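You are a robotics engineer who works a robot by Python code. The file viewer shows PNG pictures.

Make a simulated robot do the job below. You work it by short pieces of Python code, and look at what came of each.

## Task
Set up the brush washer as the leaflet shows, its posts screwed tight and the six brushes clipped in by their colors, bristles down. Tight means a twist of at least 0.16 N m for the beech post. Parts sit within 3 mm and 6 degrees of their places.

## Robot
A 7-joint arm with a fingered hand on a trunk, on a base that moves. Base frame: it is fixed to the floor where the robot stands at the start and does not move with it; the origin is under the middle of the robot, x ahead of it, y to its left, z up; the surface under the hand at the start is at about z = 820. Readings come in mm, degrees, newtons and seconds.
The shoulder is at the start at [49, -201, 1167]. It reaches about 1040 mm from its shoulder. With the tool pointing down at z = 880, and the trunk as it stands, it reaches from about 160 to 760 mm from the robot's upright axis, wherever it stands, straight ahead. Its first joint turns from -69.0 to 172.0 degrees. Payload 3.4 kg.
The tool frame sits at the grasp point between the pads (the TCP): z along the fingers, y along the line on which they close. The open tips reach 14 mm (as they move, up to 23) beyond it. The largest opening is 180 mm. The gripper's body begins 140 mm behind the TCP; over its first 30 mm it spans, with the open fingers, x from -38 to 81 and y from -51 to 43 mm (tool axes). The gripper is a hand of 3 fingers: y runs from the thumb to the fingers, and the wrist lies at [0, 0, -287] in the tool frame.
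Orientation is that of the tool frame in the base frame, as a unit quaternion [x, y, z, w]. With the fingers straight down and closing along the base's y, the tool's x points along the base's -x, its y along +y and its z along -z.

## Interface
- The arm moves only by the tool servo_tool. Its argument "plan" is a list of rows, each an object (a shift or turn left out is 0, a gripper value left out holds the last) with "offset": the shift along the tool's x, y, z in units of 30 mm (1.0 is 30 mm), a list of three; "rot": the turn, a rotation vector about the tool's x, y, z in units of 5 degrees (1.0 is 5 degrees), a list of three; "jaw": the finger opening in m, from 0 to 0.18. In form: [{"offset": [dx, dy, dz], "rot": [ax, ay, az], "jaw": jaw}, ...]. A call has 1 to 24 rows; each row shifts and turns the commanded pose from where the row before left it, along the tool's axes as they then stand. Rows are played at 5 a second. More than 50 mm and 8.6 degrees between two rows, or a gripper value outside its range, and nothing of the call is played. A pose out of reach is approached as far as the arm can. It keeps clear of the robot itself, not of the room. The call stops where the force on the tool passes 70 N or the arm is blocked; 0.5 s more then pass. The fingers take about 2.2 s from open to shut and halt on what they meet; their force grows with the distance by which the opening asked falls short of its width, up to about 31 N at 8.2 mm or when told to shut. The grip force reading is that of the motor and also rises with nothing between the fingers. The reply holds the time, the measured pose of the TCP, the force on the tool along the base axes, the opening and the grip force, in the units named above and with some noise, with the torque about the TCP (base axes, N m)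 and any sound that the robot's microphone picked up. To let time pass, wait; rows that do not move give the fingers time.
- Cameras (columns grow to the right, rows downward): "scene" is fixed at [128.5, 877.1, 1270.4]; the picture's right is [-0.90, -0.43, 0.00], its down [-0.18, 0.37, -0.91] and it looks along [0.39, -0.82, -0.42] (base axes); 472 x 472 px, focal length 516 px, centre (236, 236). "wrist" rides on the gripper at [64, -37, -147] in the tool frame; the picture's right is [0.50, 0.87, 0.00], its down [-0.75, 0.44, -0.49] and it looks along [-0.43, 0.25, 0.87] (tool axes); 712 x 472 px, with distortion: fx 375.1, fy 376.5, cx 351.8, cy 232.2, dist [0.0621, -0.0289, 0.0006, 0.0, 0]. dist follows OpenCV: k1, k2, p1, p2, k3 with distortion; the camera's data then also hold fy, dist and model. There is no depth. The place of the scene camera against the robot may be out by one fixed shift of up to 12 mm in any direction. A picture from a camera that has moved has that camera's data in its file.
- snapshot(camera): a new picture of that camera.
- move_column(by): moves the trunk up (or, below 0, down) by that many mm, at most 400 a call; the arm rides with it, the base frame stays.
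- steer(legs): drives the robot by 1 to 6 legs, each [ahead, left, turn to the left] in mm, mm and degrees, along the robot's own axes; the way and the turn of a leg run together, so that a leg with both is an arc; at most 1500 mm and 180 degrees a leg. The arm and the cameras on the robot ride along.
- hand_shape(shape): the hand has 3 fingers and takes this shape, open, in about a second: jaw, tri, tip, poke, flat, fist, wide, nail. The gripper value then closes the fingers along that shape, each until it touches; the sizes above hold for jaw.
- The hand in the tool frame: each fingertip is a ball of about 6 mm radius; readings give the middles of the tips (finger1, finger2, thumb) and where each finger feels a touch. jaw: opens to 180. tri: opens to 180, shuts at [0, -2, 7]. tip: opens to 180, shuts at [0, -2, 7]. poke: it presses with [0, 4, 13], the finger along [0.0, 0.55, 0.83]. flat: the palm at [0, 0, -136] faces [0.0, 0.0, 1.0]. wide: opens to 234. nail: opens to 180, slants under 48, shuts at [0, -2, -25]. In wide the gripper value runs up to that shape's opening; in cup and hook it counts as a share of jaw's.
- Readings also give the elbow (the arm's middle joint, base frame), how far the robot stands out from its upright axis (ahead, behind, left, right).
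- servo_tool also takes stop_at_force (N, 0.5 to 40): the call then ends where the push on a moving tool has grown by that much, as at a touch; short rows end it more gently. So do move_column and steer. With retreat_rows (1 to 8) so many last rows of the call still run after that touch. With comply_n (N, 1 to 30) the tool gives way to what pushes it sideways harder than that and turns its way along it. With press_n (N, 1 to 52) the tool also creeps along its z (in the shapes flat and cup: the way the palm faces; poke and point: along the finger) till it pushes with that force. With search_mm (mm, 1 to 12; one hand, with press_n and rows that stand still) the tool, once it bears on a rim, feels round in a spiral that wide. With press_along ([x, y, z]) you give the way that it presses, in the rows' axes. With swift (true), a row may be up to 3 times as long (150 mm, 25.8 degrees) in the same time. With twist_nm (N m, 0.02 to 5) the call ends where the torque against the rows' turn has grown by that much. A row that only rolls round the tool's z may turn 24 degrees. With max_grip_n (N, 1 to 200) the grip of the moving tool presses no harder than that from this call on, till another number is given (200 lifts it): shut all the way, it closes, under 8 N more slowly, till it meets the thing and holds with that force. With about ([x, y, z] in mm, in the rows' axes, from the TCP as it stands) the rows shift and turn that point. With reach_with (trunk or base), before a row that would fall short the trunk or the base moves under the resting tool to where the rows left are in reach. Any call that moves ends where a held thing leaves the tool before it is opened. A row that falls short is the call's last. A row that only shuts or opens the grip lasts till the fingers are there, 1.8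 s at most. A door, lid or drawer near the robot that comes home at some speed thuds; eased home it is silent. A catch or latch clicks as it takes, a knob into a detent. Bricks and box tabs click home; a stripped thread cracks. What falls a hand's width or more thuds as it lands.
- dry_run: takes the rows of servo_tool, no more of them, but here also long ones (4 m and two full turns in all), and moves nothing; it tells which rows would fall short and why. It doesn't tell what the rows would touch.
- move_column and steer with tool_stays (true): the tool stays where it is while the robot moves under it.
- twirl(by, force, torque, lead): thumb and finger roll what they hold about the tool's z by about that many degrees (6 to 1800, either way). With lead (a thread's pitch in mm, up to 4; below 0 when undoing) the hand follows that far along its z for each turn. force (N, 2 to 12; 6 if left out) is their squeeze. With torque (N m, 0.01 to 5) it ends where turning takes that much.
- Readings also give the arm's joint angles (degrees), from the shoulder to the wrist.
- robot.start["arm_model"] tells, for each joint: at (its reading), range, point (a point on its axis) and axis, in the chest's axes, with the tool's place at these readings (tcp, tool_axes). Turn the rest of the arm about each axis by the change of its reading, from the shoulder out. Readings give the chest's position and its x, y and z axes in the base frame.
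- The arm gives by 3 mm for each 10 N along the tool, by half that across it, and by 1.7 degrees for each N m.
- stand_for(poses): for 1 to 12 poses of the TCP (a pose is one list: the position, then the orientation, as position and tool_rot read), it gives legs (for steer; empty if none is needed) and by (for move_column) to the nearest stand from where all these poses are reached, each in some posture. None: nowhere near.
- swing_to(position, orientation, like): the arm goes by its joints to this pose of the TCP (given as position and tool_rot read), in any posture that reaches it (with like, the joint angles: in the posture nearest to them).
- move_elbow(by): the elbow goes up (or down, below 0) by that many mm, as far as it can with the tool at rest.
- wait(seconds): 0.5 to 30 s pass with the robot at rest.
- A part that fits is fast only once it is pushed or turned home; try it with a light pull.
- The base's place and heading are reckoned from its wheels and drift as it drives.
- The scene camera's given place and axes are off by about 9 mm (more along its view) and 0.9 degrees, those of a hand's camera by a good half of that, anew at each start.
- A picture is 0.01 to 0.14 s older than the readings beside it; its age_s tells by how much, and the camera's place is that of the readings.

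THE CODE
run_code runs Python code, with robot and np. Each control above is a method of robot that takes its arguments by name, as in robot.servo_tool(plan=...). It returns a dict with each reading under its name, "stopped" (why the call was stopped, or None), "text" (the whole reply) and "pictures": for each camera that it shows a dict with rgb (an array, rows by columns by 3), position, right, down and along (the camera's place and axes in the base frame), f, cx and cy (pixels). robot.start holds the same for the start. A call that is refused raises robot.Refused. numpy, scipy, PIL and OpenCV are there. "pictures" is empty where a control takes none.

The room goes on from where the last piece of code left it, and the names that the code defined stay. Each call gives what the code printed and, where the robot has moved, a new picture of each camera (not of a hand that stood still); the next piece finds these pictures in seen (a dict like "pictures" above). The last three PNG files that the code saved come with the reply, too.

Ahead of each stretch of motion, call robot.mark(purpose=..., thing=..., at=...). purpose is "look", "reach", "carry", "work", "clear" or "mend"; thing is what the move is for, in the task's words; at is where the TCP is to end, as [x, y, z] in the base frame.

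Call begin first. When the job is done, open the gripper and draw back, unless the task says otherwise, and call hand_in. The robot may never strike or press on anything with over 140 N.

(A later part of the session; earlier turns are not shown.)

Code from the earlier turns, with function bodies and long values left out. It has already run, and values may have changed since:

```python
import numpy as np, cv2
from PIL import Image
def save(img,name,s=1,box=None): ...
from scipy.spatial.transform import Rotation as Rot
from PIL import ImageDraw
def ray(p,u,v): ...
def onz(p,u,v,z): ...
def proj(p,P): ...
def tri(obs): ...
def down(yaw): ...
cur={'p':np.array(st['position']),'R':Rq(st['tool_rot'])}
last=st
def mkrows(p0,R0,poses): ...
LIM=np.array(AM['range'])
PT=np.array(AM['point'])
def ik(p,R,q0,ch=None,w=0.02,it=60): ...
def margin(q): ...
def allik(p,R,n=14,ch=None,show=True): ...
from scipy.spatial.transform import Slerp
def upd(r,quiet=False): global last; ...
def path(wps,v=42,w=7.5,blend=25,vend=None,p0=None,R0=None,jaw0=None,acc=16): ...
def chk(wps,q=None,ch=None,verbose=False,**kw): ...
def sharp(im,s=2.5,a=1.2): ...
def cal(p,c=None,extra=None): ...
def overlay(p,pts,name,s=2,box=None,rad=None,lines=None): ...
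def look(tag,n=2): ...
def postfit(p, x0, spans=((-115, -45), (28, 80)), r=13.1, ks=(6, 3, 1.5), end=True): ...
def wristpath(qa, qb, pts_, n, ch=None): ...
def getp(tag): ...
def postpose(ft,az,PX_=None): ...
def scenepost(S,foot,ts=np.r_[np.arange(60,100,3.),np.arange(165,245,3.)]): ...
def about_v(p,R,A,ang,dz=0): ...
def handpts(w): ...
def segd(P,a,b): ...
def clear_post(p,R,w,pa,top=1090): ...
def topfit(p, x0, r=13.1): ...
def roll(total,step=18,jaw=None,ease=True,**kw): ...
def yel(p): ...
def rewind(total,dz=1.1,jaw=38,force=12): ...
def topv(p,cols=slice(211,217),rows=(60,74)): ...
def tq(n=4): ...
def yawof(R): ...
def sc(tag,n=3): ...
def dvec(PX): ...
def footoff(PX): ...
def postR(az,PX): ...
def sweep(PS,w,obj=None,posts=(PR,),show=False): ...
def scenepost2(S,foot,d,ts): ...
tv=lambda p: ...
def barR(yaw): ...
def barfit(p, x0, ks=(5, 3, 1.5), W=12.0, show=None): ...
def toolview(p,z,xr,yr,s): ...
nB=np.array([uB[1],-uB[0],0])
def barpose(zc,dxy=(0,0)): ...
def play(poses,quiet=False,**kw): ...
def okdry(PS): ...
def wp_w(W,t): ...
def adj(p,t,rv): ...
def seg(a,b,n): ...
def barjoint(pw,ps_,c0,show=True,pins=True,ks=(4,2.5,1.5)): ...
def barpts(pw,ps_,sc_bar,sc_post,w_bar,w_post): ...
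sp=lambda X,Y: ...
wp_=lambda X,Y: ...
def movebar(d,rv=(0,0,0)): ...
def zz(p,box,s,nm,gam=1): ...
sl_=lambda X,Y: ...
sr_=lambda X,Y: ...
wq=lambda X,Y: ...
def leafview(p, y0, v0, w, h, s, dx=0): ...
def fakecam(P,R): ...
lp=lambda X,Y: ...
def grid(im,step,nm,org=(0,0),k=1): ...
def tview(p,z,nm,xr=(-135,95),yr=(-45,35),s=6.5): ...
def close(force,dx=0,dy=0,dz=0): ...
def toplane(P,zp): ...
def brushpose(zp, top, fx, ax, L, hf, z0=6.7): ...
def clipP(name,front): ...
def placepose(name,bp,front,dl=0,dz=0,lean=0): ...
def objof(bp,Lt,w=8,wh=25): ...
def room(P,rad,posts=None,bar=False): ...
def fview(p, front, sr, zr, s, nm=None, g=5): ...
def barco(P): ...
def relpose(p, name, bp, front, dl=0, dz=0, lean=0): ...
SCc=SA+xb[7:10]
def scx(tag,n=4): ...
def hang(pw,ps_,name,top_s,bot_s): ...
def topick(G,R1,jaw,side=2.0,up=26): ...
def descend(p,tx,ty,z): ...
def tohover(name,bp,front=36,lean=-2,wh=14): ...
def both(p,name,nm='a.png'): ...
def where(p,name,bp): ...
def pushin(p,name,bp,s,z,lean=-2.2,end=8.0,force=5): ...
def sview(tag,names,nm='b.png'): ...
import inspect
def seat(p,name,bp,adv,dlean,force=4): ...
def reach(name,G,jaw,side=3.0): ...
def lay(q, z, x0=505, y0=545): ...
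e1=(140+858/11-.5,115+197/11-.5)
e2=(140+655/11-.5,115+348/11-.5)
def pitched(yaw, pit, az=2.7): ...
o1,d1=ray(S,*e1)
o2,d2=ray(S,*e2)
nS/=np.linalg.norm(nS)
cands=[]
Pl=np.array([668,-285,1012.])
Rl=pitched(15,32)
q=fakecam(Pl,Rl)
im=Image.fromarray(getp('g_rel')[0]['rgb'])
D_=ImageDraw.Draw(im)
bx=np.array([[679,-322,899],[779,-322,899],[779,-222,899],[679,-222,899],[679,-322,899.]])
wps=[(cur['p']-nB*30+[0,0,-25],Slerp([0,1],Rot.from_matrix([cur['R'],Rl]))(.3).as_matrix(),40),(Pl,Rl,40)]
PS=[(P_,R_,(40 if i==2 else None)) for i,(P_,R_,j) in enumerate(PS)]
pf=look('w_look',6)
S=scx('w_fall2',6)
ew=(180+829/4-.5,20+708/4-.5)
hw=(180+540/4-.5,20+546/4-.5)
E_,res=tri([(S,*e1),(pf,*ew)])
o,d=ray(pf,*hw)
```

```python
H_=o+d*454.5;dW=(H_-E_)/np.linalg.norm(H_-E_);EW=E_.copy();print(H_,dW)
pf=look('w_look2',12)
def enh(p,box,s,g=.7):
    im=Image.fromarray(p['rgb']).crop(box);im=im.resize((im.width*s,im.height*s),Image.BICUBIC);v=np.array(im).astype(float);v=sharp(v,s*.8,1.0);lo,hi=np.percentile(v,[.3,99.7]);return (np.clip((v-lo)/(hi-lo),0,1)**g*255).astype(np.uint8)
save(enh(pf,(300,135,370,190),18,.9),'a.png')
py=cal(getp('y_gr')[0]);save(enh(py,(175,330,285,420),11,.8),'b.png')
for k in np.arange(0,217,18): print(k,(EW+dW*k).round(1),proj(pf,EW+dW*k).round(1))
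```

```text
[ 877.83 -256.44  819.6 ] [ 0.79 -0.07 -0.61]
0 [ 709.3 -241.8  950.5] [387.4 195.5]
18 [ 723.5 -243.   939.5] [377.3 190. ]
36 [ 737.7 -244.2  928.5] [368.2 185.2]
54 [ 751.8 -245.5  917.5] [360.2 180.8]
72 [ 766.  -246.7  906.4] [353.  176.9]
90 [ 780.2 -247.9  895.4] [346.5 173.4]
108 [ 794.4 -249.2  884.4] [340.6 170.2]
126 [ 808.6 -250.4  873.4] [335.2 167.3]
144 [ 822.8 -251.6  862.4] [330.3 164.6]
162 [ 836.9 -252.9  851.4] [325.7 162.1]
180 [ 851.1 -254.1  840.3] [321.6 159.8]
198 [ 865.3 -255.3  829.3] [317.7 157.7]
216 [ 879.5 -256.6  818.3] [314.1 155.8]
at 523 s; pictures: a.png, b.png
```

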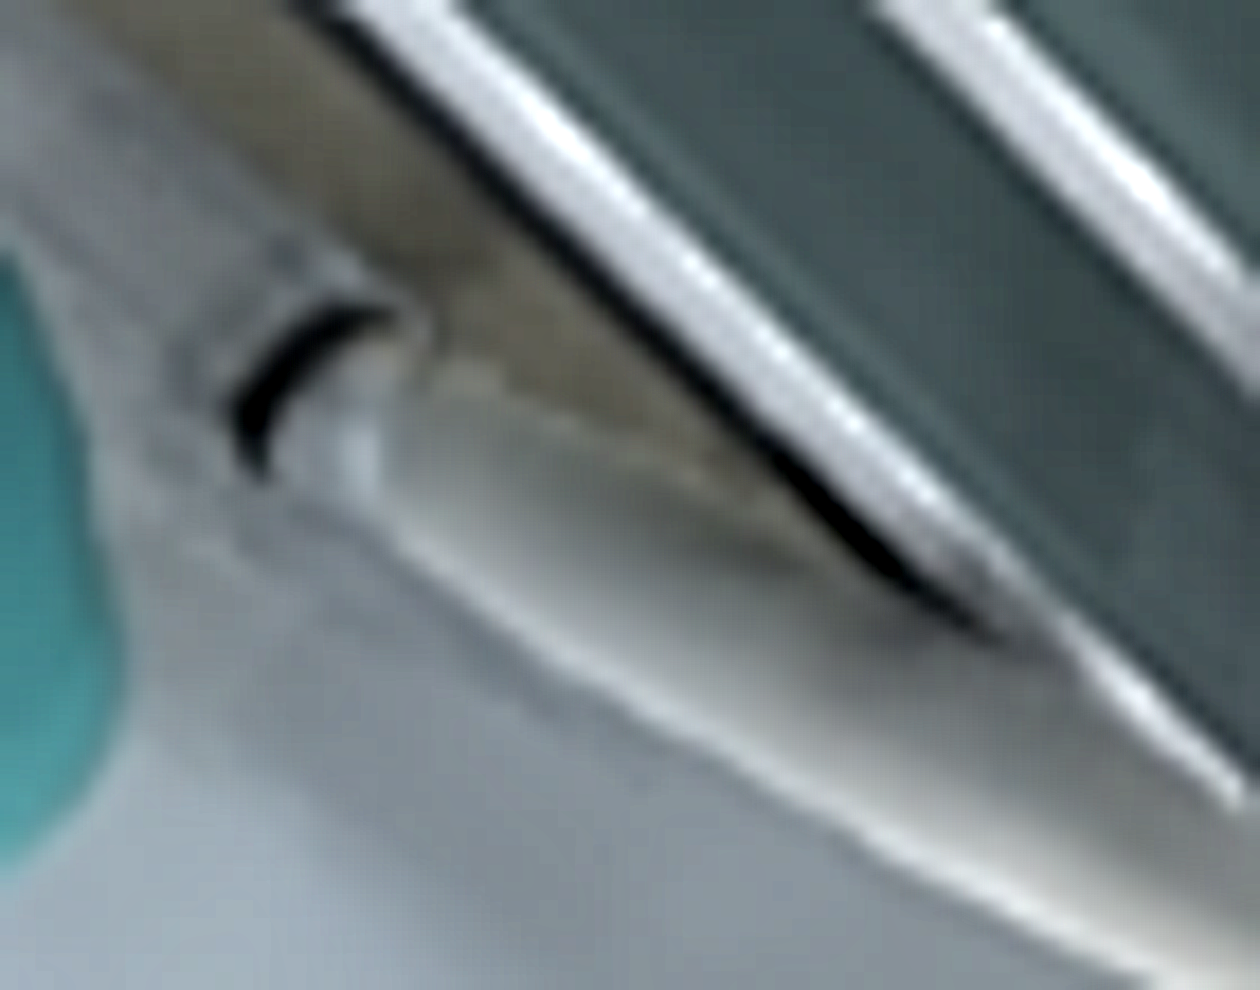

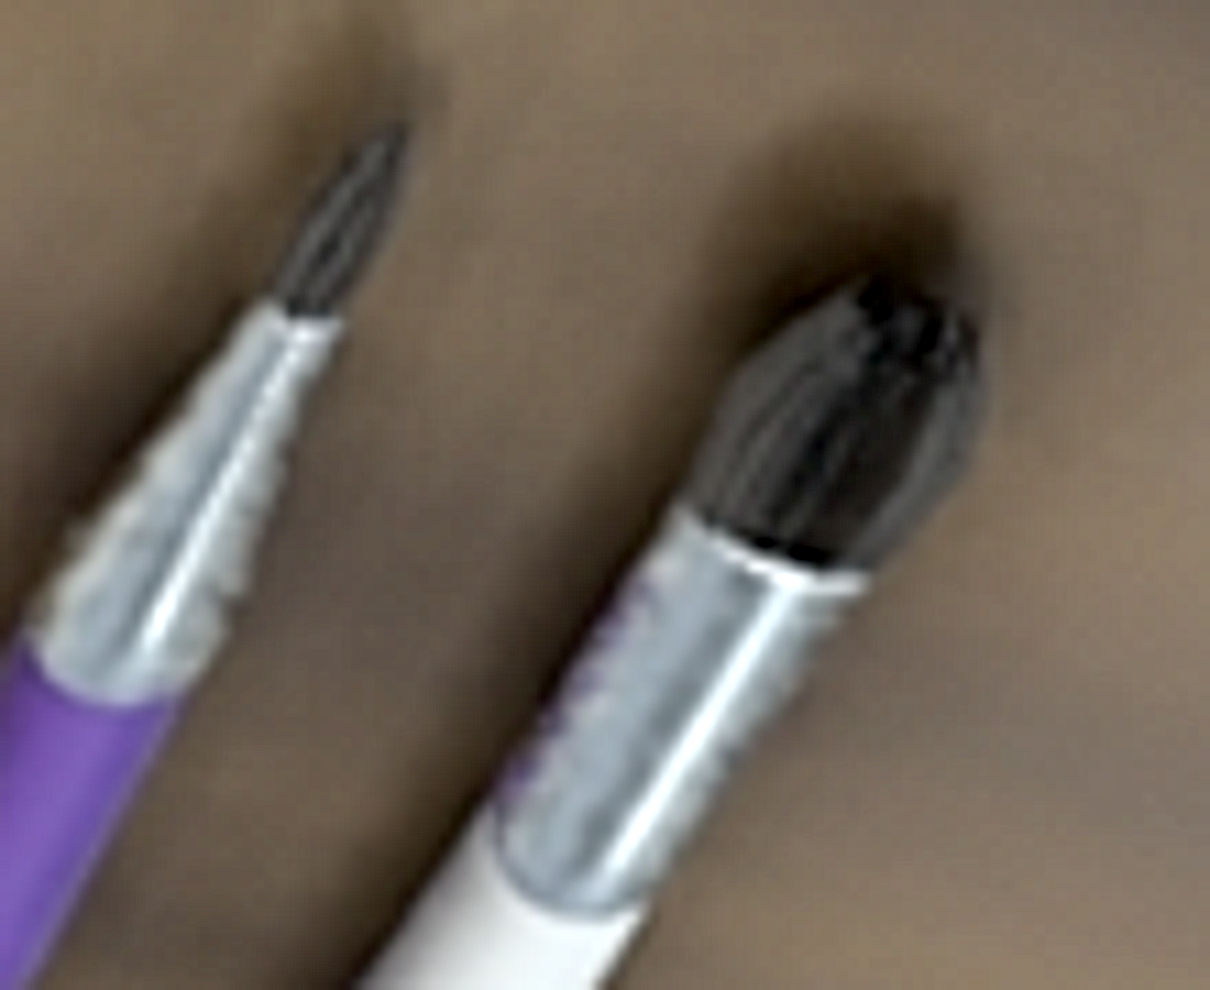

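```python
n0=np.array([0,0,-1.]);n0=n0-(n0@dW)*dW;n0/=np.linalg.norm(n0);n1=np.cross(dW,n0);n1*=np.sign(n1[1])
Hc=EW+dW*205
def onpl(u,v): o_,d_=ray(pf,300+u/18-.5,135+v/18-.5);return o_+d_*((Hc-o_)@dW)/(d_@dW)
wv=onpl(390,318)-onpl(245,452);print('wide',wv,np.linalg.norm(wv),'angle from n0 toward n1',np.degrees(np.arctan2(wv@n1,wv@n0)))
def gpose(al,psi,g,hz=4.0,hy=-4.5):
    n=n0*np.cos(np.radians(psi))+n1*np.sin(np.radians(psi));a=np.radians(al)
    z=dW*np.cos(a)+n*np.sin(a);x=-(dW*np.sin(a)-n*np.cos(a));R=np.array([x,np.cross(z,x),z]).T
    return EW+dW*g-R@np.array([0,hy,hz]),R
q0=np.array(last['joint angles']);print(LIM.T)
for al in (40,50,60,70):
  for psi in (50,65,80,95):
    for g in (30,):
        P_,R_=gpose(al,psi,g);Hh=handpts(26);o_=room(P_+Hh[:,:3]@R_.T,Hh[:,3])
        q=q0.copy();sl=Slerp([0,1],Rot.from_matrix([cur['R'],R_]))
        for t in np.linspace(.1,1,10): q,e,a,el=ik(cur['p']*(1-t)+P_*t,sl(t).as_matrix(),q,it=20)
        print(al,psi,g,R_[:,2].round(2),{k:round(v) for k,v in o_.items() if k in('jars','post','bar','hung')},round(e,1),round(a,1),q.round(),round(margin(q)))
```

```text
wide [ -7.65   1.56 -10.02] 12.698680375273222 angle from n0 toward n1 4.017696638781902
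[[ -66.  -23. -147.    2. -164. -115. -172.]
 [ 170.  147.  147.  144.  164.  115.  172.]]
40 50 30 [ 0.39  0.46 -0.8 ] {'jars': 13, 'post': 33, 'bar': 25, 'hung': 26} 0.0 0.0 [ 64.  62. -45.  75.  96. -75. -41.] 40
40 65 30 [ 0.49  0.54 -0.68] {'jars': 11, 'post': 20, 'bar': 44, 'hung': 22} 0.0 0.0 [ 53.  64. -34.  77. 102. -69. -35.] 46
40 80 30 [ 0.59  0.58 -0.56] {'jars': 10, 'post': 17, 'bar': 69, 'hung': 20} 0.0 0.0 [ 40.  64. -22.  80. 106. -61. -28.] 54
40 95 30 [ 0.69  0.58 -0.42] {'jars': 7, 'post': 26, 'bar': 81, 'hung': 20} 0.0 0.0 [ 26.  63.  -9.  84. 108. -53. -20.] 56
50 50 30 [ 0.26  0.57 -0.78] {'jars': 13, 'post': 18, 'bar': 5, 'hung': 25} 0.0 0.0 [ 75.  55. -52.  55. 103. -87. -53.] 28
50 65 30 [ 0.37  0.66 -0.65] {'jars': 11, 'post': 10, 'bar': 31, 'hung': 23} 0.0 0.0 [ 64.  57. -39.  58. 108. -82. -47.] 33
50 80 30 [ 0.49  0.71 -0.5 ] {'jars': 9, 'post': 5, 'bar': 62, 'hung': 22} 0.0 0.0 [ 50.  58. -24.  63. 112. -76. -40.] 39
50 95 30 [ 0.61  0.71 -0.34] {'jars': 3, 'post': 13, 'bar': 83, 'hung': 22} 0.0 0.0 [ 35.  56.  -7.  69. 114. -68. -33.] 47
60 50 30 [ 0.11  0.66 -0.75] {'jars': 13, 'post': -4, 'bar': -20, 'hung': 23} 19.6 0.9 [  82.   42.  -43.   30.   93. -103.  -65.] 12
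60 65 30 [ 0.24  0.77 -0.6 ] {'jars': 11, 'post': -4, 'bar': 20, 'hung': 23} 13.7 0.7 [  74.   44.  -25.   32.   93. -102.  -59.] 13
60 80 30 [ 0.38  0.82 -0.42] {'jars': 7, 'post': -3, 'bar': 58, 'hung': 23} 0.0 0.0 [ 69.  48. -29.  31. 111. -93. -55.] 22
60 95 30 [ 0.51  0.82 -0.25] {'jars': -3, 'post': 2, 'bar': 85, 'hung': 24} 0.0 0.0 [ 50.  51. -11.  46. 117. -84. -45.] 31
70 50 30 [-0.04  0.73 -0.69] {'jars': 13, 'post': -24, 'bar': -19, 'hung': 22} 67.7 4.1 [  93.   34.  -46.    7.   86. -113.  -77.] 2
70 65 30 [ 0.1   0.85 -0.52] {'jars': 11, 'post': -19, 'bar': 22, 'hung': 24} 66.8 3.5 [  73.   44.  -22.   33.   94. -113.  -57.] 2
70 80 30 [ 0.25  0.91 -0.34] {'jars': 1, 'post': -13, 'bar': 64, 'hung': 25} 53.4 1.9 [  64.   43.   -4.   33.   94. -109.  -53.] 6
70 95 30 [ 0.4   0.9  -0.14] {'jars': -10, 'post': -7, 'bar': 87, 'hung': 26} 33.2 0.6 [  73.   42.    6.    8.   86. -106.  -63.] 6
at 523 s; pictures: none, as the robot has not moved
```

```python
def tripod(g,al=20,E=None,d=None):
    E=EW if E is None else E;d=dW if d is None else d
    m0=np.array([0,0,-1.]);m0=m0-(m0@d)*d;m0/=np.linalg.norm(m0);m1=np.cross(d,m0);m1*=np.sign(m1[1]);a=np.radians(al)
    z=d*np.cos(a)+m1*np.sin(a);y=m1*np.cos(a)-d*np.sin(a);R=np.array([np.cross(y,z),y,z]).T
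    return E+d*g-R@np.array([0,-1.5,6.8]),R
Pg,Rg=tripod(35);Pp,_=tripod(-16);print(Pg,Pp,Rg.round(2))
for w_ in(28,10):
    Hh=handpts(w_);print({k:round(v) for k,v in room(Pg+Hh[:,:3]@Rg.T,Hh[:,3]).items()})
wps=[(Pp-dW*22+[0,-6,6],Slerp([0,1],Rot.from_matrix([cur['R'],Rg]))(.8).as_matrix(),28),(Pp,Rg,28)]
PS=path(wps,v=30,w=7,blend=15,acc=10,vend=5);print(len(PS));sweep(PS,40);chk(wps+[(Pg,Rg,28)]);print(okdry(PS+[(Pg,Rg,None)]))
```

```text
[ 731.35 -244.61  933.31] [ 691.17 -241.11  964.51] [[-0.61 -0.19  0.77]
 [ 0.05  0.96  0.28]
 [-0.79  0.21 -0.58]]
{'leaf': 323, 'wall': 125, 'jars': 9, 'post': 56, 'z': 908, 'bar': 62, 'hung': 10}
{'leaf': 326, 'wall': 129, 'jars': 14, 'post': 60, 'z': 913, 'bar': 66, 'hung': 16}
7
{'leaf': 322, 'wall': 165, 'jars': 35, 'post': 83, 'z': 939, 'bar': 55, 'hung': 32}
chk worst 0.0 margin 29.2 end q [ 22.06  70.96 -19.55 104.31  69.03 -39.32 -71.15]
True
at 523 s; pictures: scene, wrist
```

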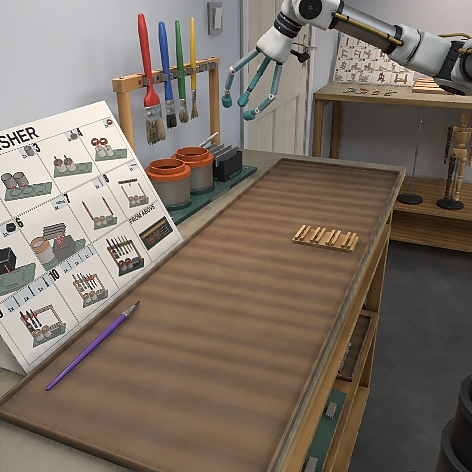

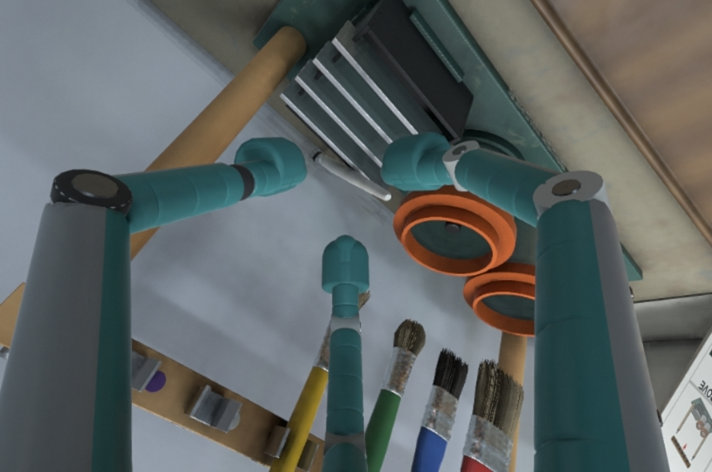

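```python
PS=[(P_,R_,(28 if i==1 else None)) for i,(P_,R_,j) in enumerate(PS)]
robot.mark(purpose='mend',thing='white brush',at=list(map(float,Pg)))
r=play(PS);print(r['fingertips'])
pg=look('w_pre',6);overlay(pg,[EW],'a.png',s=5,box=(230,70,470,290),lines=[[EW+dW*k for k in range(0,217,12)]],rad=3)
```

```text
t 526.1 stop None p [691.1, -241.1, 965.6] F [0.5, 0.8, -0.4] T [-0.02, -0.01, -0.01] open 28.7 gf 0.0 q [7.2, 87.3, -13.2, 114.2, 69.9, -28.1, -59.3]
   joints allow a turn about the tool's z of : [360.0, -110.0]
  err [-0.07  0.01  1.09] [-0.05 -0.01  0.35] rows 7
[[17.9, 9.7, 6.5], [-18.4, 10.0, 7.0], [-0.1, -20.3, 6.9]]
at 526 s; pictures: scene, wrist, a.png
```

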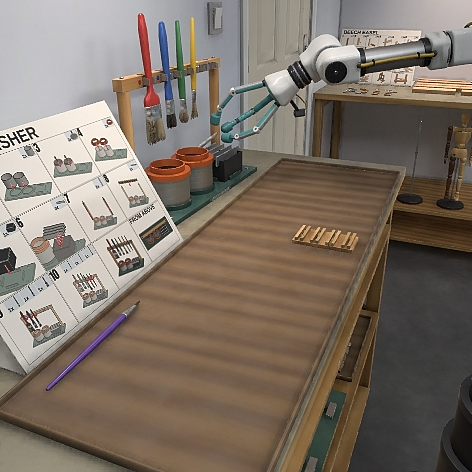

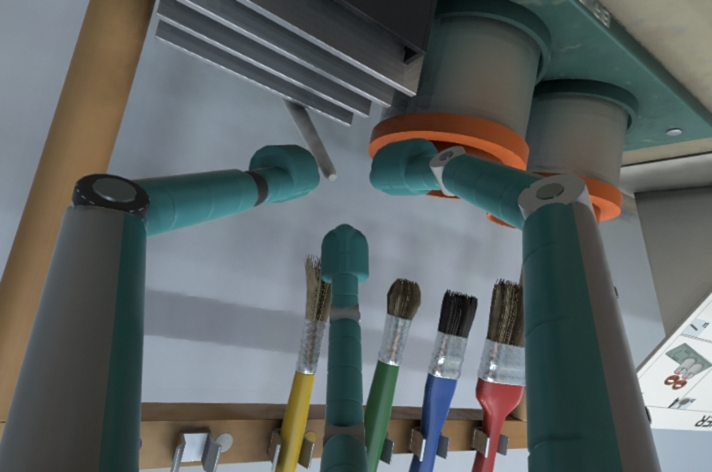

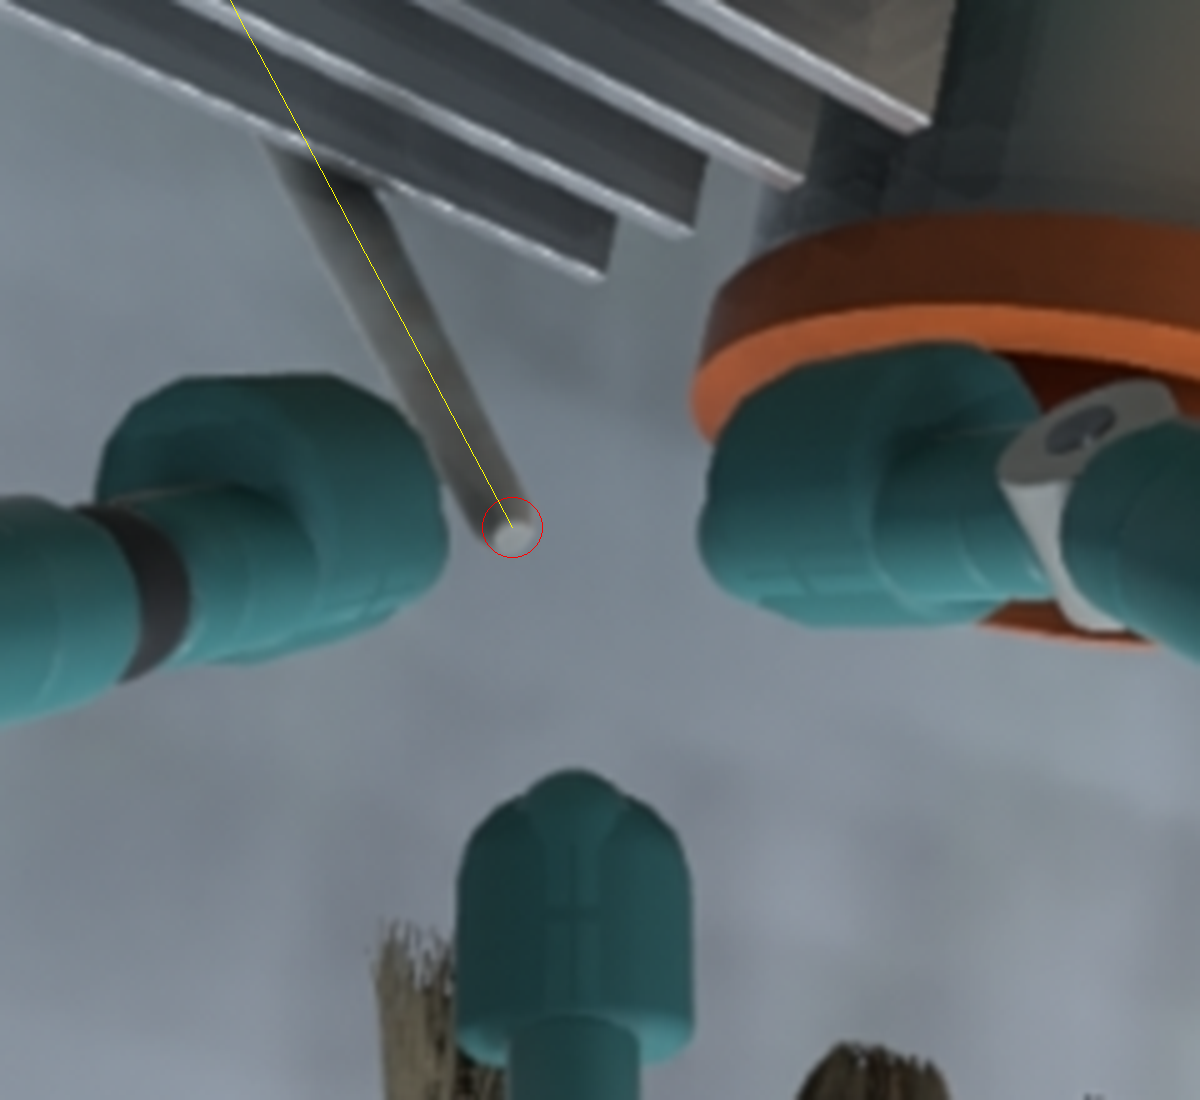

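```python
E2_,res=tri([(S,*e1),(pf,*ew),(pg,230+514/5-.5,70+538/5-.5)]);print(E2_,res)
Pg,Rg=tripod(36,E=E2_);T_=Pg-(pg['tp']-cur['p'])
ps=[(cur['p']+(T_-cur['p'])*f,Rg) for f in (.1,.22,.34,.46,.58,.7,.81,.9,.96,1)]
r=play(ps,stop_at_force=3)
if not r['stopped']:
    r=close(12);print(r['touch'],r['opening'],r['force'])
p=look('w_tri',4);overlay(p,[E2_],'a.png',s=4,box=(200,50,500,300),lines=[[E2_+dW*k for k in range(0,217,12)]],rad=3)
```

```text
[ 709.16 -241.6   950.93] [1.07, 0.58, 0.62]
t 528.9 stop None p [731.8, -244.5, 932.1] F [0.1, -0.2, 1.1] T [0.0, -0.02, -0.04] open 28.7 gf 0.0 q [21.9, 72.1, -19.6, 105.6, 68.9, -39.1, -70.3]
   joints allow a turn about the tool's z of : [360.0, -100.0]
  err [-0.13  0.35  0.08] [-0.1  -0.02  0.46] rows 10
t 530.9 stop None p [731.7, -244.6, 931.9] F [0.7, -0.2, 0.2] T [0.01, -0.02, -0.01] open 5.6 gf 12.0 q [21.8, 72.1, -19.6, 105.6, 68.9, -39.0, -70.2]
   mean force : [0.08, 0.01, 0.06]
   touch : [[3.3, 3.2, 7.3], [-3.5, 3.6, 5.9], [0.3, -1.7, 7.3]]
   joints allow a turn about the tool's z of : [360.0, -100.0]
  err [-0.23  0.25 -0.12] [-0.15 -0.01  0.3 ] rows 3
  tips [[7.7, 3.7, 5.4], [-6.3, 3.9, 5.3], [0.1, -3.9, 5.7]]
[[3.3, 3.2, 7.3], [-3.5, 3.6, 5.9], [0.3, -1.7, 7.3]] 5.6 [0.7, -0.2, 0.2]
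at 531 s; pictures: scene, wrist, a.png
```

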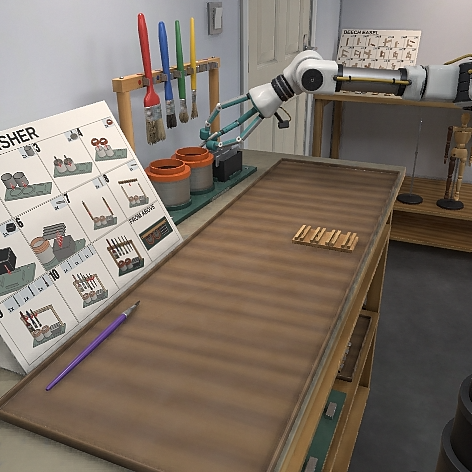

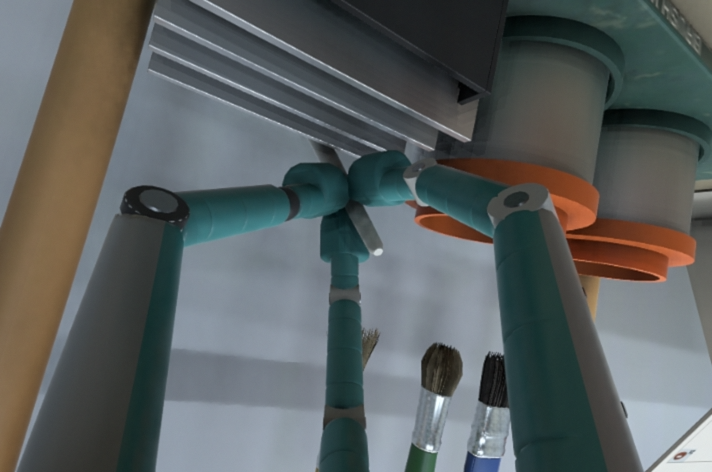

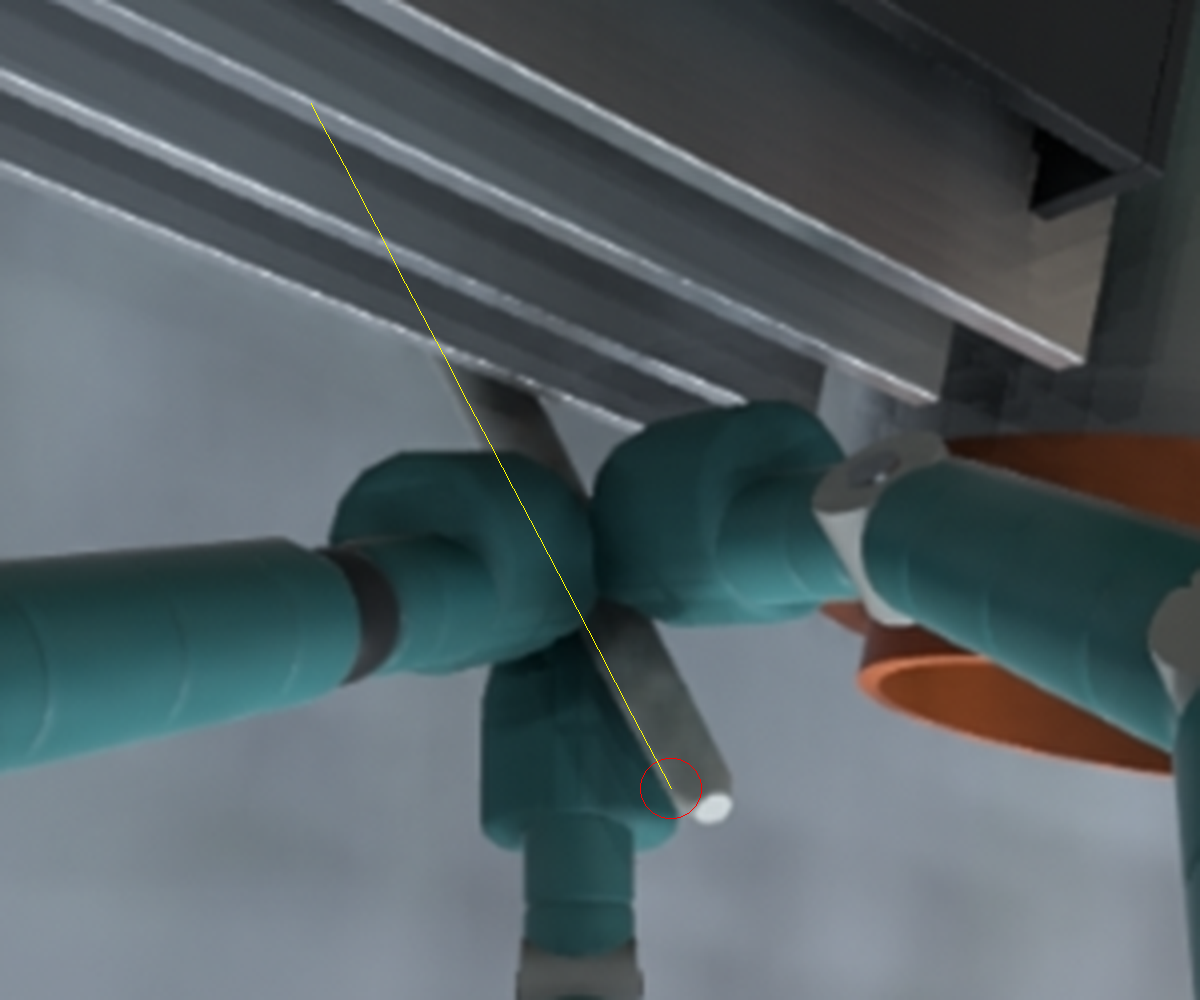

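```python
r=upd(robot.wait(seconds=2));print(r['fingertips'],r['touch'],r['opening'])
p2=look('w_tri2',4)
save(np.hstack([enh(p,(290,130,410,270),6,.8),enh(p2,(290,130,410,270),6,.8)]),'a.png')
```

```text
t 532.9 stop None p [731.7, -244.6, 931.9] F [0.4, 0.4, 0.5] T [0.0, -0.01, 0.0] open 4.9 gf 12.4 q [21.8, 72.1, -19.6, 105.6, 68.9, -39.0, -70.2]
   mean force : [-0.06, -0.01, -0.04]
   touch : [[4.4, 4.3, 7.0], [-3.7, 5.5, 7.2], [0.0, -0.2, 5.9]]
[[7.0, 3.9, 6.9], [-7.7, 4.6, 6.6], [0.1, -3.9, 5.7]] [[4.4, 4.3, 7.0], [-3.7, 5.5, 7.2], [0.0, -0.2, 5.9]] 4.9
at 533 s; pictures: scene, wrist, a.png
```

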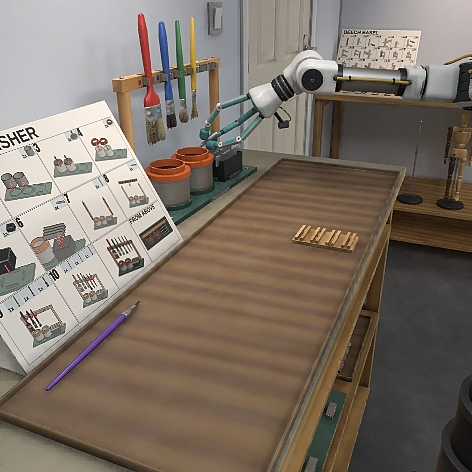

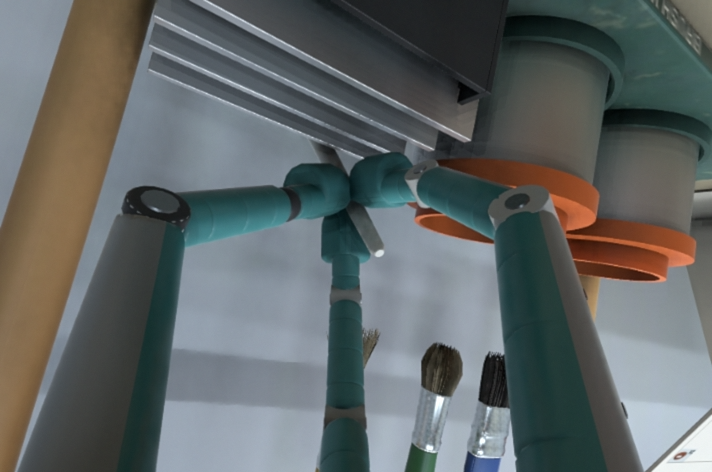

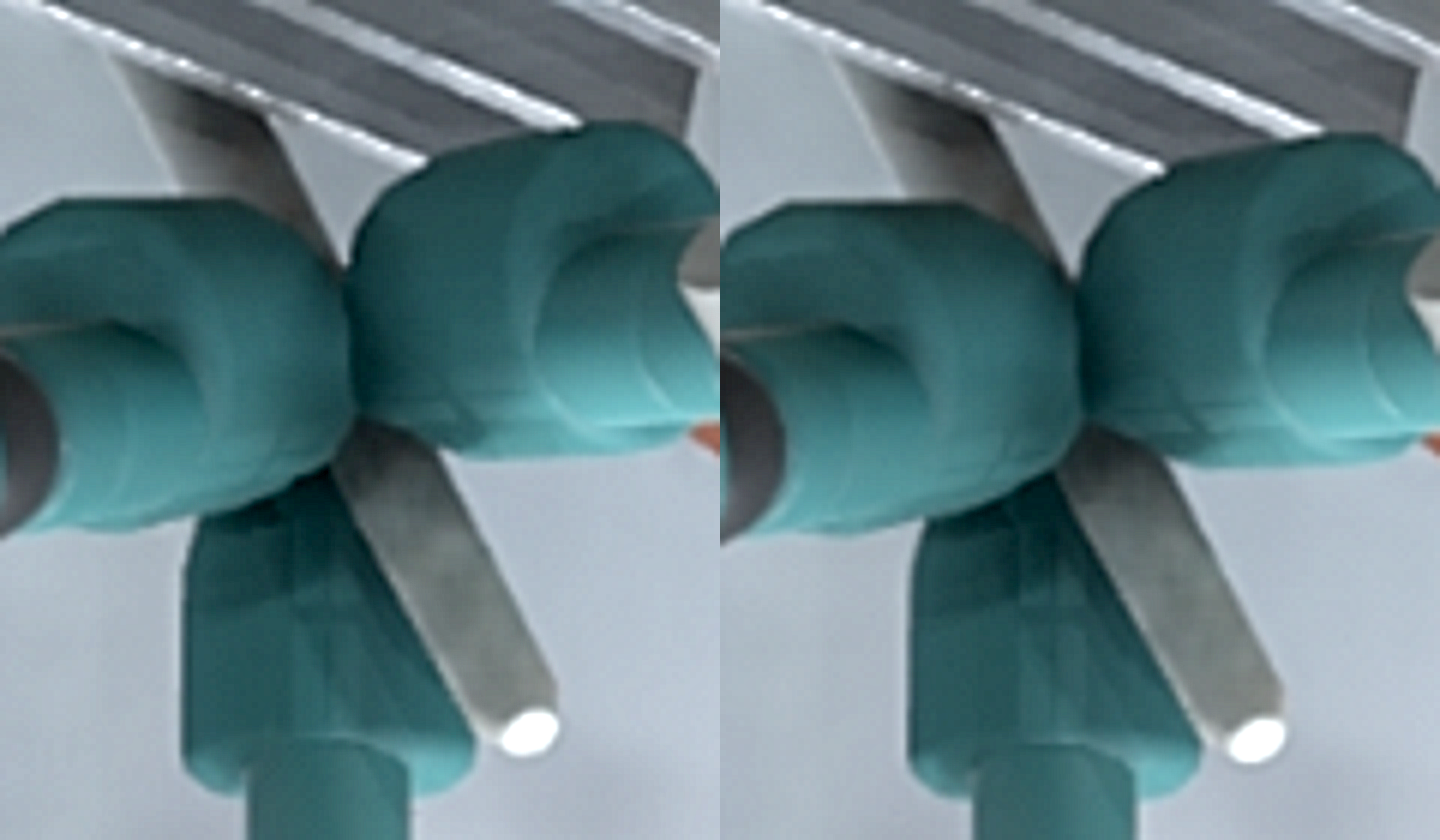

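```python
r=play([(cur['p'],cur['R'],0),(cur['p'],cur['R'])],max_grip_n=5);print(r['fingertips'])
p3=look('w_tri3',4)
r=upd(robot.wait(seconds=2));print(r['fingertips'],r['touch'],r['opening'])
p4=look('w_tri4',4)
save(np.hstack([enh(x,(290,130,410,270),4,.8) for x in (p2,p3,p4)]),'a.png')
def endpx(q,box=(360,235,400,275)):
    g=q['rgb'][box[1]:box[3],box[0]:box[2]].astype(float).min(2);g=np.maximum(g-(g.max()-35),0);Y,X=np.mgrid[:g.shape[0],:g.shape[1]];return np.array([(g*X).sum(),(g*Y).sum()])/g.sum()+box[:2]
print([endpx(x,(368,244,390,262)).round(2) for x in (p,p2,p3,p4)])
```

```text
t 533.8 stop None p [731.7, -244.6, 931.9] F [0.2, 0.1, 0.6] T [-0.03, -0.01, 0.0] open 6.0 gf 5.5 q [21.8, 72.1, -19.6, 105.6, 68.9, -39.0, -70.2]
   mean force : [0.19, -0.17, -0.01]
   touch : [[4.0, 4.9, 7.3], [-4.4, 4.6, 6.6], [-0.3, -1.0, 7.9]]
   joints allow a turn about the tool's z of : [360.0, -100.0]
  err [-0.23  0.25 -0.12] [-0.15 -0.01  0.3 ] rows 2
[[8.4, 5.3, 6.7], [-7.7, 4.6, 6.6], [-0.4, -5.6, 6.0]]
t 535.8 stop None p [731.7, -244.6, 931.9] F [-0.5, 0.5, -0.6] T [0.02, 0.01, -0.01] open 4.9 gf 4.9 q [21.8, 72.1, -19.6, 105.6, 68.9, -39.0, -70.2]
   mean force : [0.22, -0.04, -0.16]
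   touch : [[3.3, 5.4, 7.1], [-3.8, 5.4, 7.4], [0.1, -1.2, 7.7]]
[[8.4, 5.3, 6.7], [-7.7, 4.6, 6.6], [0.2, -5.0, 6.6]] [[3.3, 5.4, 7.1], [-3.8, 5.4, 7.4], [0.1, -1.2, 7.7]] 4.9
[array([377.9 , 251.64]), array([379.21, 253.  ]), array([377.77, 252.22]), array([377.74, 251.97])]
at 536 s; pictures: scene, wrist, a.png
```

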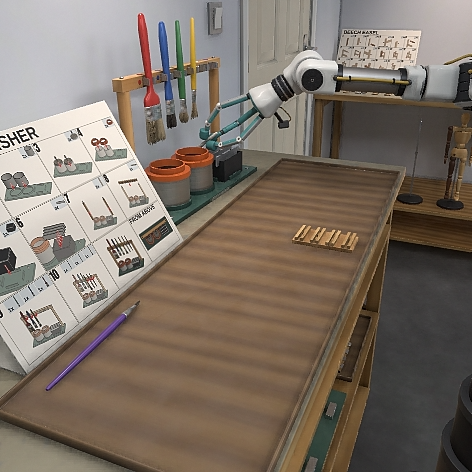

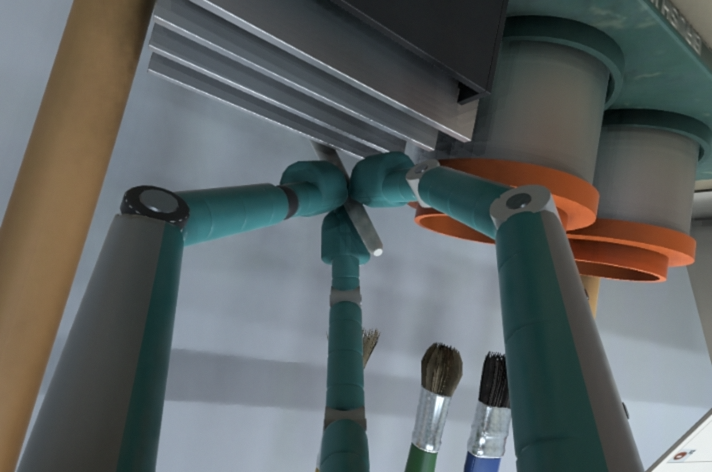

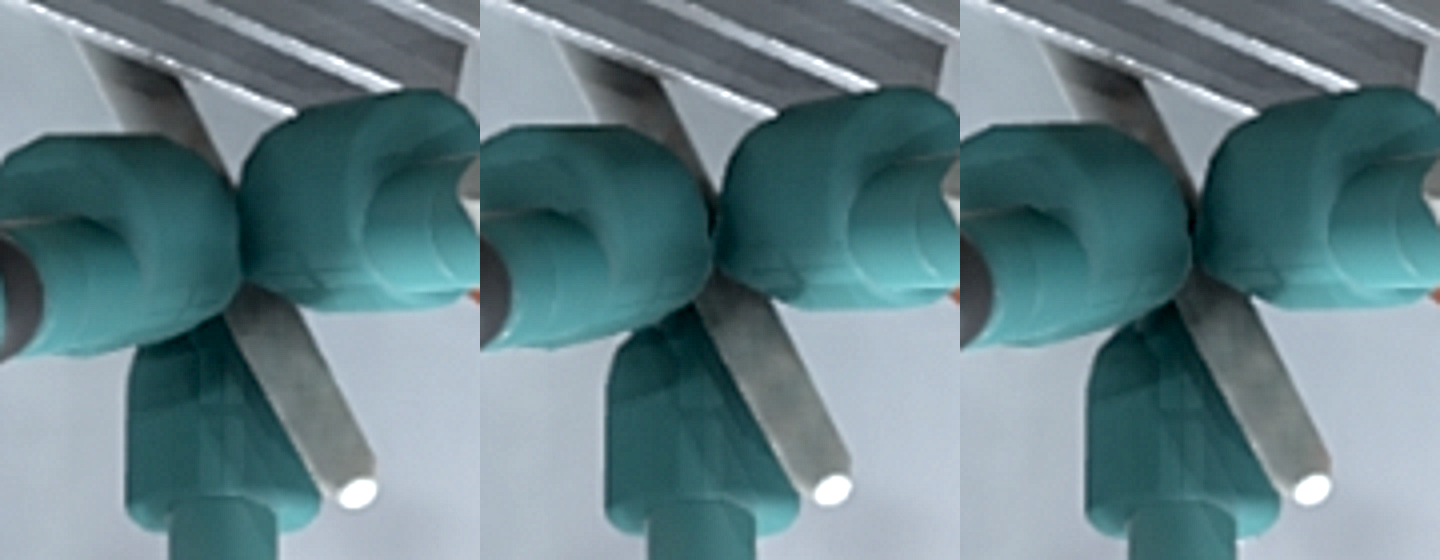

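```python
pc=p4;Ggrip=np.array([0,3,7.3])
o_,d_=ray(pc,377.7,252.0);Gw=pc['tp']+pc['Rt']@Ggrip
Hw=EW+dW*214.5;dn=(Hw-Gw)/np.linalg.norm(Hw-Gw);dt=pc['Rt'].T@dn;print('axis in tool',dt,np.degrees(np.arctan2(-dt[1],dt[2])),'end px',proj(pc,Gw-dn*36))
objW=np.array([np.r_[Ggrip+dt*t,6.5] for t in np.arange(-30,180,12)])
def setpose(G,el,phi=-87.3):
    h=np.array([np.cos(np.radians(phi)),np.sin(np.radians(phi)),0]);Zv=np.array([0,0,1.]);e=np.radians(el)
    z=h*np.cos(e)-Zv*np.sin(e);y=-h*np.sin(e)-Zv*np.cos(e);R=np.array([np.cross(y,z),y,z]).T
    return np.array(G,float)-R@Ggrip,R
P0=cur['p'].copy();R0=cur['R'].copy();sh=np.array(last['chest position'])+np.array(last['chest axes']).T@PT[1] if False else None
for G_,el in (([505,-20,838],25),([505,-60,838],25),([505,40,838],25)):
    Ps,Rs=setpose(G_,el);sl=Slerp([0,1],Rot.from_matrix([R0,Rs]))
    wps=[(P0-dn*25+[0,0,14],R0),(P0-dn*150+[0,0,32],sl(.04).as_matrix()),(np.array([565,-215,1065.]),sl(.33).as_matrix()),(np.array([520,G_[1]-60,985.]),sl(.85).as_matrix()),(Ps+[0,0,75],Rs),(Ps+[0,0,45],Rs)]
    PS=path(wps,v=36,w=6.5,blend=22,acc=8,vend=5);print(G_,len(PS));sweep(PS[8:],6,objW);chk(wps+[(Ps,Rs)]);print(okdry(PS+[(Ps,Rs,None)]))
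for x in PS[:14]: print(x[0].round(),(x[0]+x[1]@(Ggrip+dt*179)).round(),(x[0]-287*x[1][:,2]).round())
```

```text
axis in tool [-0.   -0.37  0.93] 21.49156957628678 end px [378.78 247.96]
[505, -20, 838] 24
{'leaf': 83, 'wall': 168, 'jars': 35, 'post': 77, 'z': 866, 'bar': 121, 'hung': 74}
chk worst 99.3 margin 0.0 end q [ -66.    147.     47.76  131.03   81.04 -103.86    1.47]
True
[505, -60, 838] 24
{'leaf': 105, 'wall': 168, 'jars': 35, 'post': 77, 'z': 866, 'bar': 121, 'hung': 74}
chk worst 82.2 margin 0.0 end q [ -66.    147.     44.14  130.01   79.31 -103.94    1.09]
True
[505, 40, 838] 24
{'leaf': 74, 'wall': 168, 'jars': 35, 'post': 77, 'z': 866, 'bar': 121, 'hung': 74}
chk worst 143.6 margin 0.0 end q [ -66.    147.     52.64  132.21   83.25 -102.96    1.91]
True
[ 727. -244.  939.] [ 874. -256.  826.] [ 506. -324. 1104.]
[ 718. -243.  952.] [ 864. -255.  839.] [ 497. -322. 1117.]
[ 703. -241.  970.] [ 849. -254.  857.] [ 482. -319. 1136.]
[ 680. -239.  992.] [ 825. -254.  878.] [ 460. -314. 1160.]
[ 655. -236. 1016.] [ 798. -253.  902.] [ 436. -307. 1188.]
[ 629. -233. 1041.] [ 772. -253.  925.] [ 411. -300. 1215.]
[ 609. -229. 1056.] [ 749. -258.  937.] [ 395. -284. 1238.]
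[ 597. -226. 1059.] [ 729. -270.  937.] [ 391. -255. 1256.]
[ 586. -222. 1061.] [ 709. -283.  937.] [ 389. -224. 1270.]
[ 574. -218. 1063.] [ 689. -295.  940.] [ 389. -194. 1281.]
[ 564. -208. 1062.] [ 669. -301.  941.] [ 392. -156. 1286.]
[ 558. -185. 1053.] [ 653. -292.  936.] [ 400. -106. 1279.]
[ 552. -159. 1042.] [ 636. -280.  931.] [ 410.  -53. 1268.]
[ 546. -133. 1032.] [ 620. -268.  928.] [ 420.   -2. 1253.]
at 536 s; pictures: scene, wrist
```

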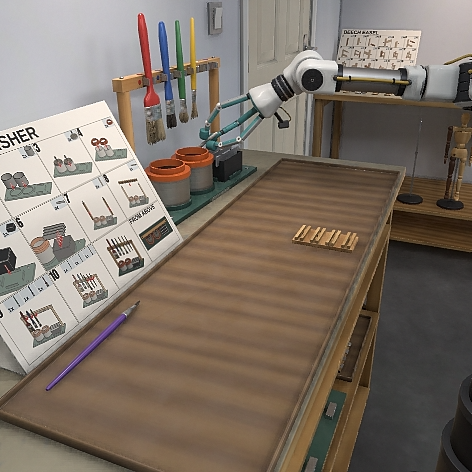

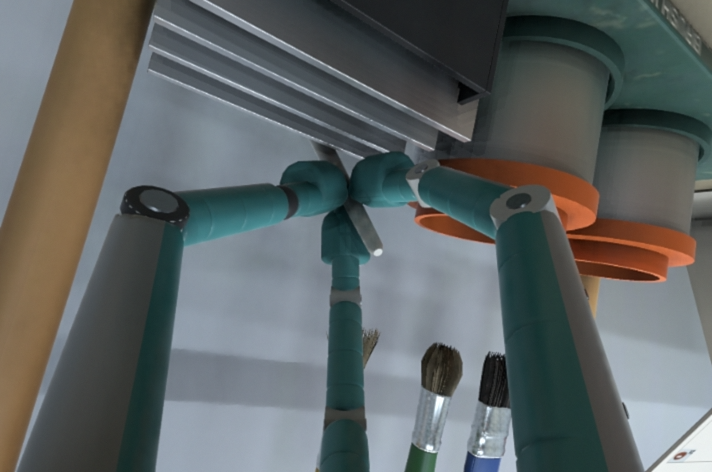

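```python
for phi,G_ in ((-87.3,[505,-20,838]),(-70,[500,-20,838]),(-55,[480,-60,838]),(-55,[480,-120,838])):
    Ps,Rs=setpose(G_,25,phi);print(phi,G_,'wrist',(Ps-287*Rs[:,2]).round(),'head',(Ps+Rs@(Ggrip+dt*179)).round());allik(Ps,Rs,n=16)
Ps,Rs=setpose([505,-20,838],25);sl=Slerp([0,1],Rot.from_matrix([R0,Rs]))
wps=[(P0-dn*25+[0,0,14],R0),(P0-dn*150+[0,0,32],sl(.04).as_matrix()),(np.array([585,-215,1040.]),sl(.33).as_matrix()),(np.array([535,-80,965.]),sl(.85).as_matrix()),(Ps+[0,0,75],Rs),(Ps+[0,0,45],Rs)]
chk(wps+[(Ps,Rs)],verbose=True);PS=path(wps+[(Ps,Rs)],v=40,w=6.5,blend=22,acc=9,vend=5)
print(robot.dry_run(plan=mkrows(cur['p'],cur['R'],PS[:24]))['text'])
```

```text
-87.3 [505, -20, 838] wrist [492. 245. 965.] head [ 514. -198.  827.]
    [  99.41    5.52 -133.62   83.17  -95.85  110.98  164.11] m 4 elbow [ 446.35   -8.82 1211.56]
    [  17.59  -21.14  -16.35   83.17  -83.88 -111.19  -94.26] m 2 elbow [168.08 141.35 858.78]
    [ 102.59    4.74 -136.91  105.98   94.3  -107.97    6.57] m 7 elbow [ 445.01   -4.95 1231.65]
-70 [500, -20, 838] wrist [409. 229. 965.] head [ 562. -188.  827.]
    [ 104.84    4.87 -141.12  120.63   81.64 -106.16    8.12] m 6 elbow [ 443.58   -7.67 1245.15]
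    [  4.55 -15.59 -22.45 120.7   95.49 100.77  55.06] m 7 elbow [ 89.25 106.02 830.03]
    [   6.9   -14.8   -25.76   98.48  -79.97 -102.24 -103.65] m 8 elbow [103.69 103.18 830.55]
    [ 100.21    7.35 -132.35   98.86 -107.67  110.99  165.21] m 4 elbow [ 445.97  -20.7  1217.37]
-55 [480, -60, 838] wrist [328. 157. 965.] head [ 583. -206.  827.]
    [  -4.83   -4.55  -28.2   116.32  -72.56  -91.53 -111.98] m 18 elbow [ 28.31  33.85 814.7 ]
    [ -7.67  -6.32 -19.67 137.18 110.37  89.38  47.26] m 7 elbow [ 11.25  40.62 817.39]
    [ 101.97   15.33 -147.    136.41   59.2  -113.38    8.34] m 0 elbow [ 439.53  -80.2  1222.56]
    [  98.79   16.42 -132.5   117.86 -124.26  115.    165.34] m 0 elbow [ 440.07  -81.3  1206.92]
-55 [480, -120, 838] wrist [328.  97. 965.] head [ 583. -266.  827.]
    [  -6.24    0.91  -22.71  120.75  -66.12  -89.19 -113.7 ] m 23 elbow [ 21.4   -5.85 812.74]
    [ -9.26  -2.84  -9.89 140.37 119.89  85.82  44.75] m 4 elbow [  2.64  11.66 815.76]
[ 723.41 -243.86  944.65] [ 20.43  73.98 -18.53 106.54  69.97 -38.3  -69.27] 0.0 [ 137.95 -375.08 1093.67]
[ 704.22 -241.61  968.06] [ 15.22  80.15 -15.2  111.08  70.79 -35.88 -64.66] 0.0 [ 121.17 -386.51 1129.66]
[ 675.79 -238.29  996.01] [  3.16 100.77 -16.09 116.96  68.39 -18.08 -48.23] 0.0 [ 108.11 -389.27 1259.  ]
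[ 646.91 -234.91 1023.57] [ 14.77 107.9  -28.37 122.37  67.26 -15.81 -43.  ] 0.0 [  84.29 -381.52 1303.48]
[ 620.3  -231.45 1047.78] [ 20.42 114.08 -33.17 127.16  67.74 -15.53 -40.17] 0.0 [  61.31 -370.13 1339.12]
[ 607.31 -227.46 1051.88] [ 21.93 114.61 -31.49 130.59  64.32 -24.03 -36.28] 0.0 [  56.73 -368.69 1342.66]
[ 599.8  -223.27 1047.88] [ 18.49 113.66 -25.17 133.23  61.23 -35.04 -32.69] 0.0 [  67.98 -369.32 1340.96]
[ 592.29 -219.07 1043.88] [ 11.73 113.28 -16.26 135.39  59.87 -45.54 -29.84] 0.0 [  86.49 -367.64 1342.98]
[ 584.82 -211.94 1038.57] [  1.72 114.83  -5.57 137.17  59.2  -54.62 -25.99] 0.0 [ 113.24 -360.04 1353.73]
[ 577.49 -194.72 1028.73] [-10.19 120.23   5.01 138.84  59.19 -61.55 -19.29] 0.0 [ 153.23 -338.91 1378.78]
[ 570.19 -175.01 1017.78] [-19.95 127.75  13.29 139.55  61.67 -67.46 -12.76] 0.0 [ 199.31 -305.68 1404.5 ]
[ 562.89 -155.31 1006.84] [-28.39 134.76  21.03 139.02  66.22 -74.13  -7.99] 0.0 [ 246.1  -269.07 1416.34]
[ 555.59 -135.6   995.89] [-36.36 140.94  28.53 137.16  71.77 -81.56  -4.68] 0.0 [ 291.05 -232.6  1413.56]
[ 548.29 -115.89  984.94] [-44.55 146.    35.99 134.02  77.19 -90.06  -2.49] 0.0 [ 332.71 -199.73 1395.61]
[541.   -96.19 973.99] [ -57.18  147.     47.89  129.68   79.65 -104.42   -1.7 ] 0.0 [ 372.61 -188.04 1339.91]
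[531.81 -73.49 960.11] [ -66.    147.     56.42  127.75   81.01 -115.     -1.22] 16.3 [ 391.09 -184.74 1295.62]
[518.3  -43.94 939.5 ] [ -66.    147.     56.12  129.29   83.74 -114.47   -0.44] 48.2 [ 391.09 -184.81 1295.47]
[506.93 -19.37 914.23] [ -66.    147.     55.3   130.5    85.68 -113.22    0.4 ] 77.7 [ 391.1  -185.03 1295.07]
[504.75 -14.66 877.38] [ -66.    147.     51.5   130.92   83.61 -108.53    0.99] 90.7 [ 391.08 -186.09 1293.23]
[504.75 -14.66 852.96] [ -66.    147.     48.77  131.01   81.74 -105.14    1.34] 96.9 [ 391.02 -186.91 1291.94]
[504.75 -14.66 843.8 ] [ -66.    147.     47.76  131.03   81.04 -103.86    1.47] 99.3 [ 390.98 -187.23 1291.47]
chk worst 99.3 margin 0.0 end q [ -66.    147.     47.76  131.03   81.04 -103.86    1.47]
every row is in reach
fingertips at the last pose, as now bent (base frame): [[496.0, -20.0, 836.0], [512.0, -19.0, 836.0], [504.0, -24.0, 845.0]]
at 536 s; pictures: scene, wrist
```

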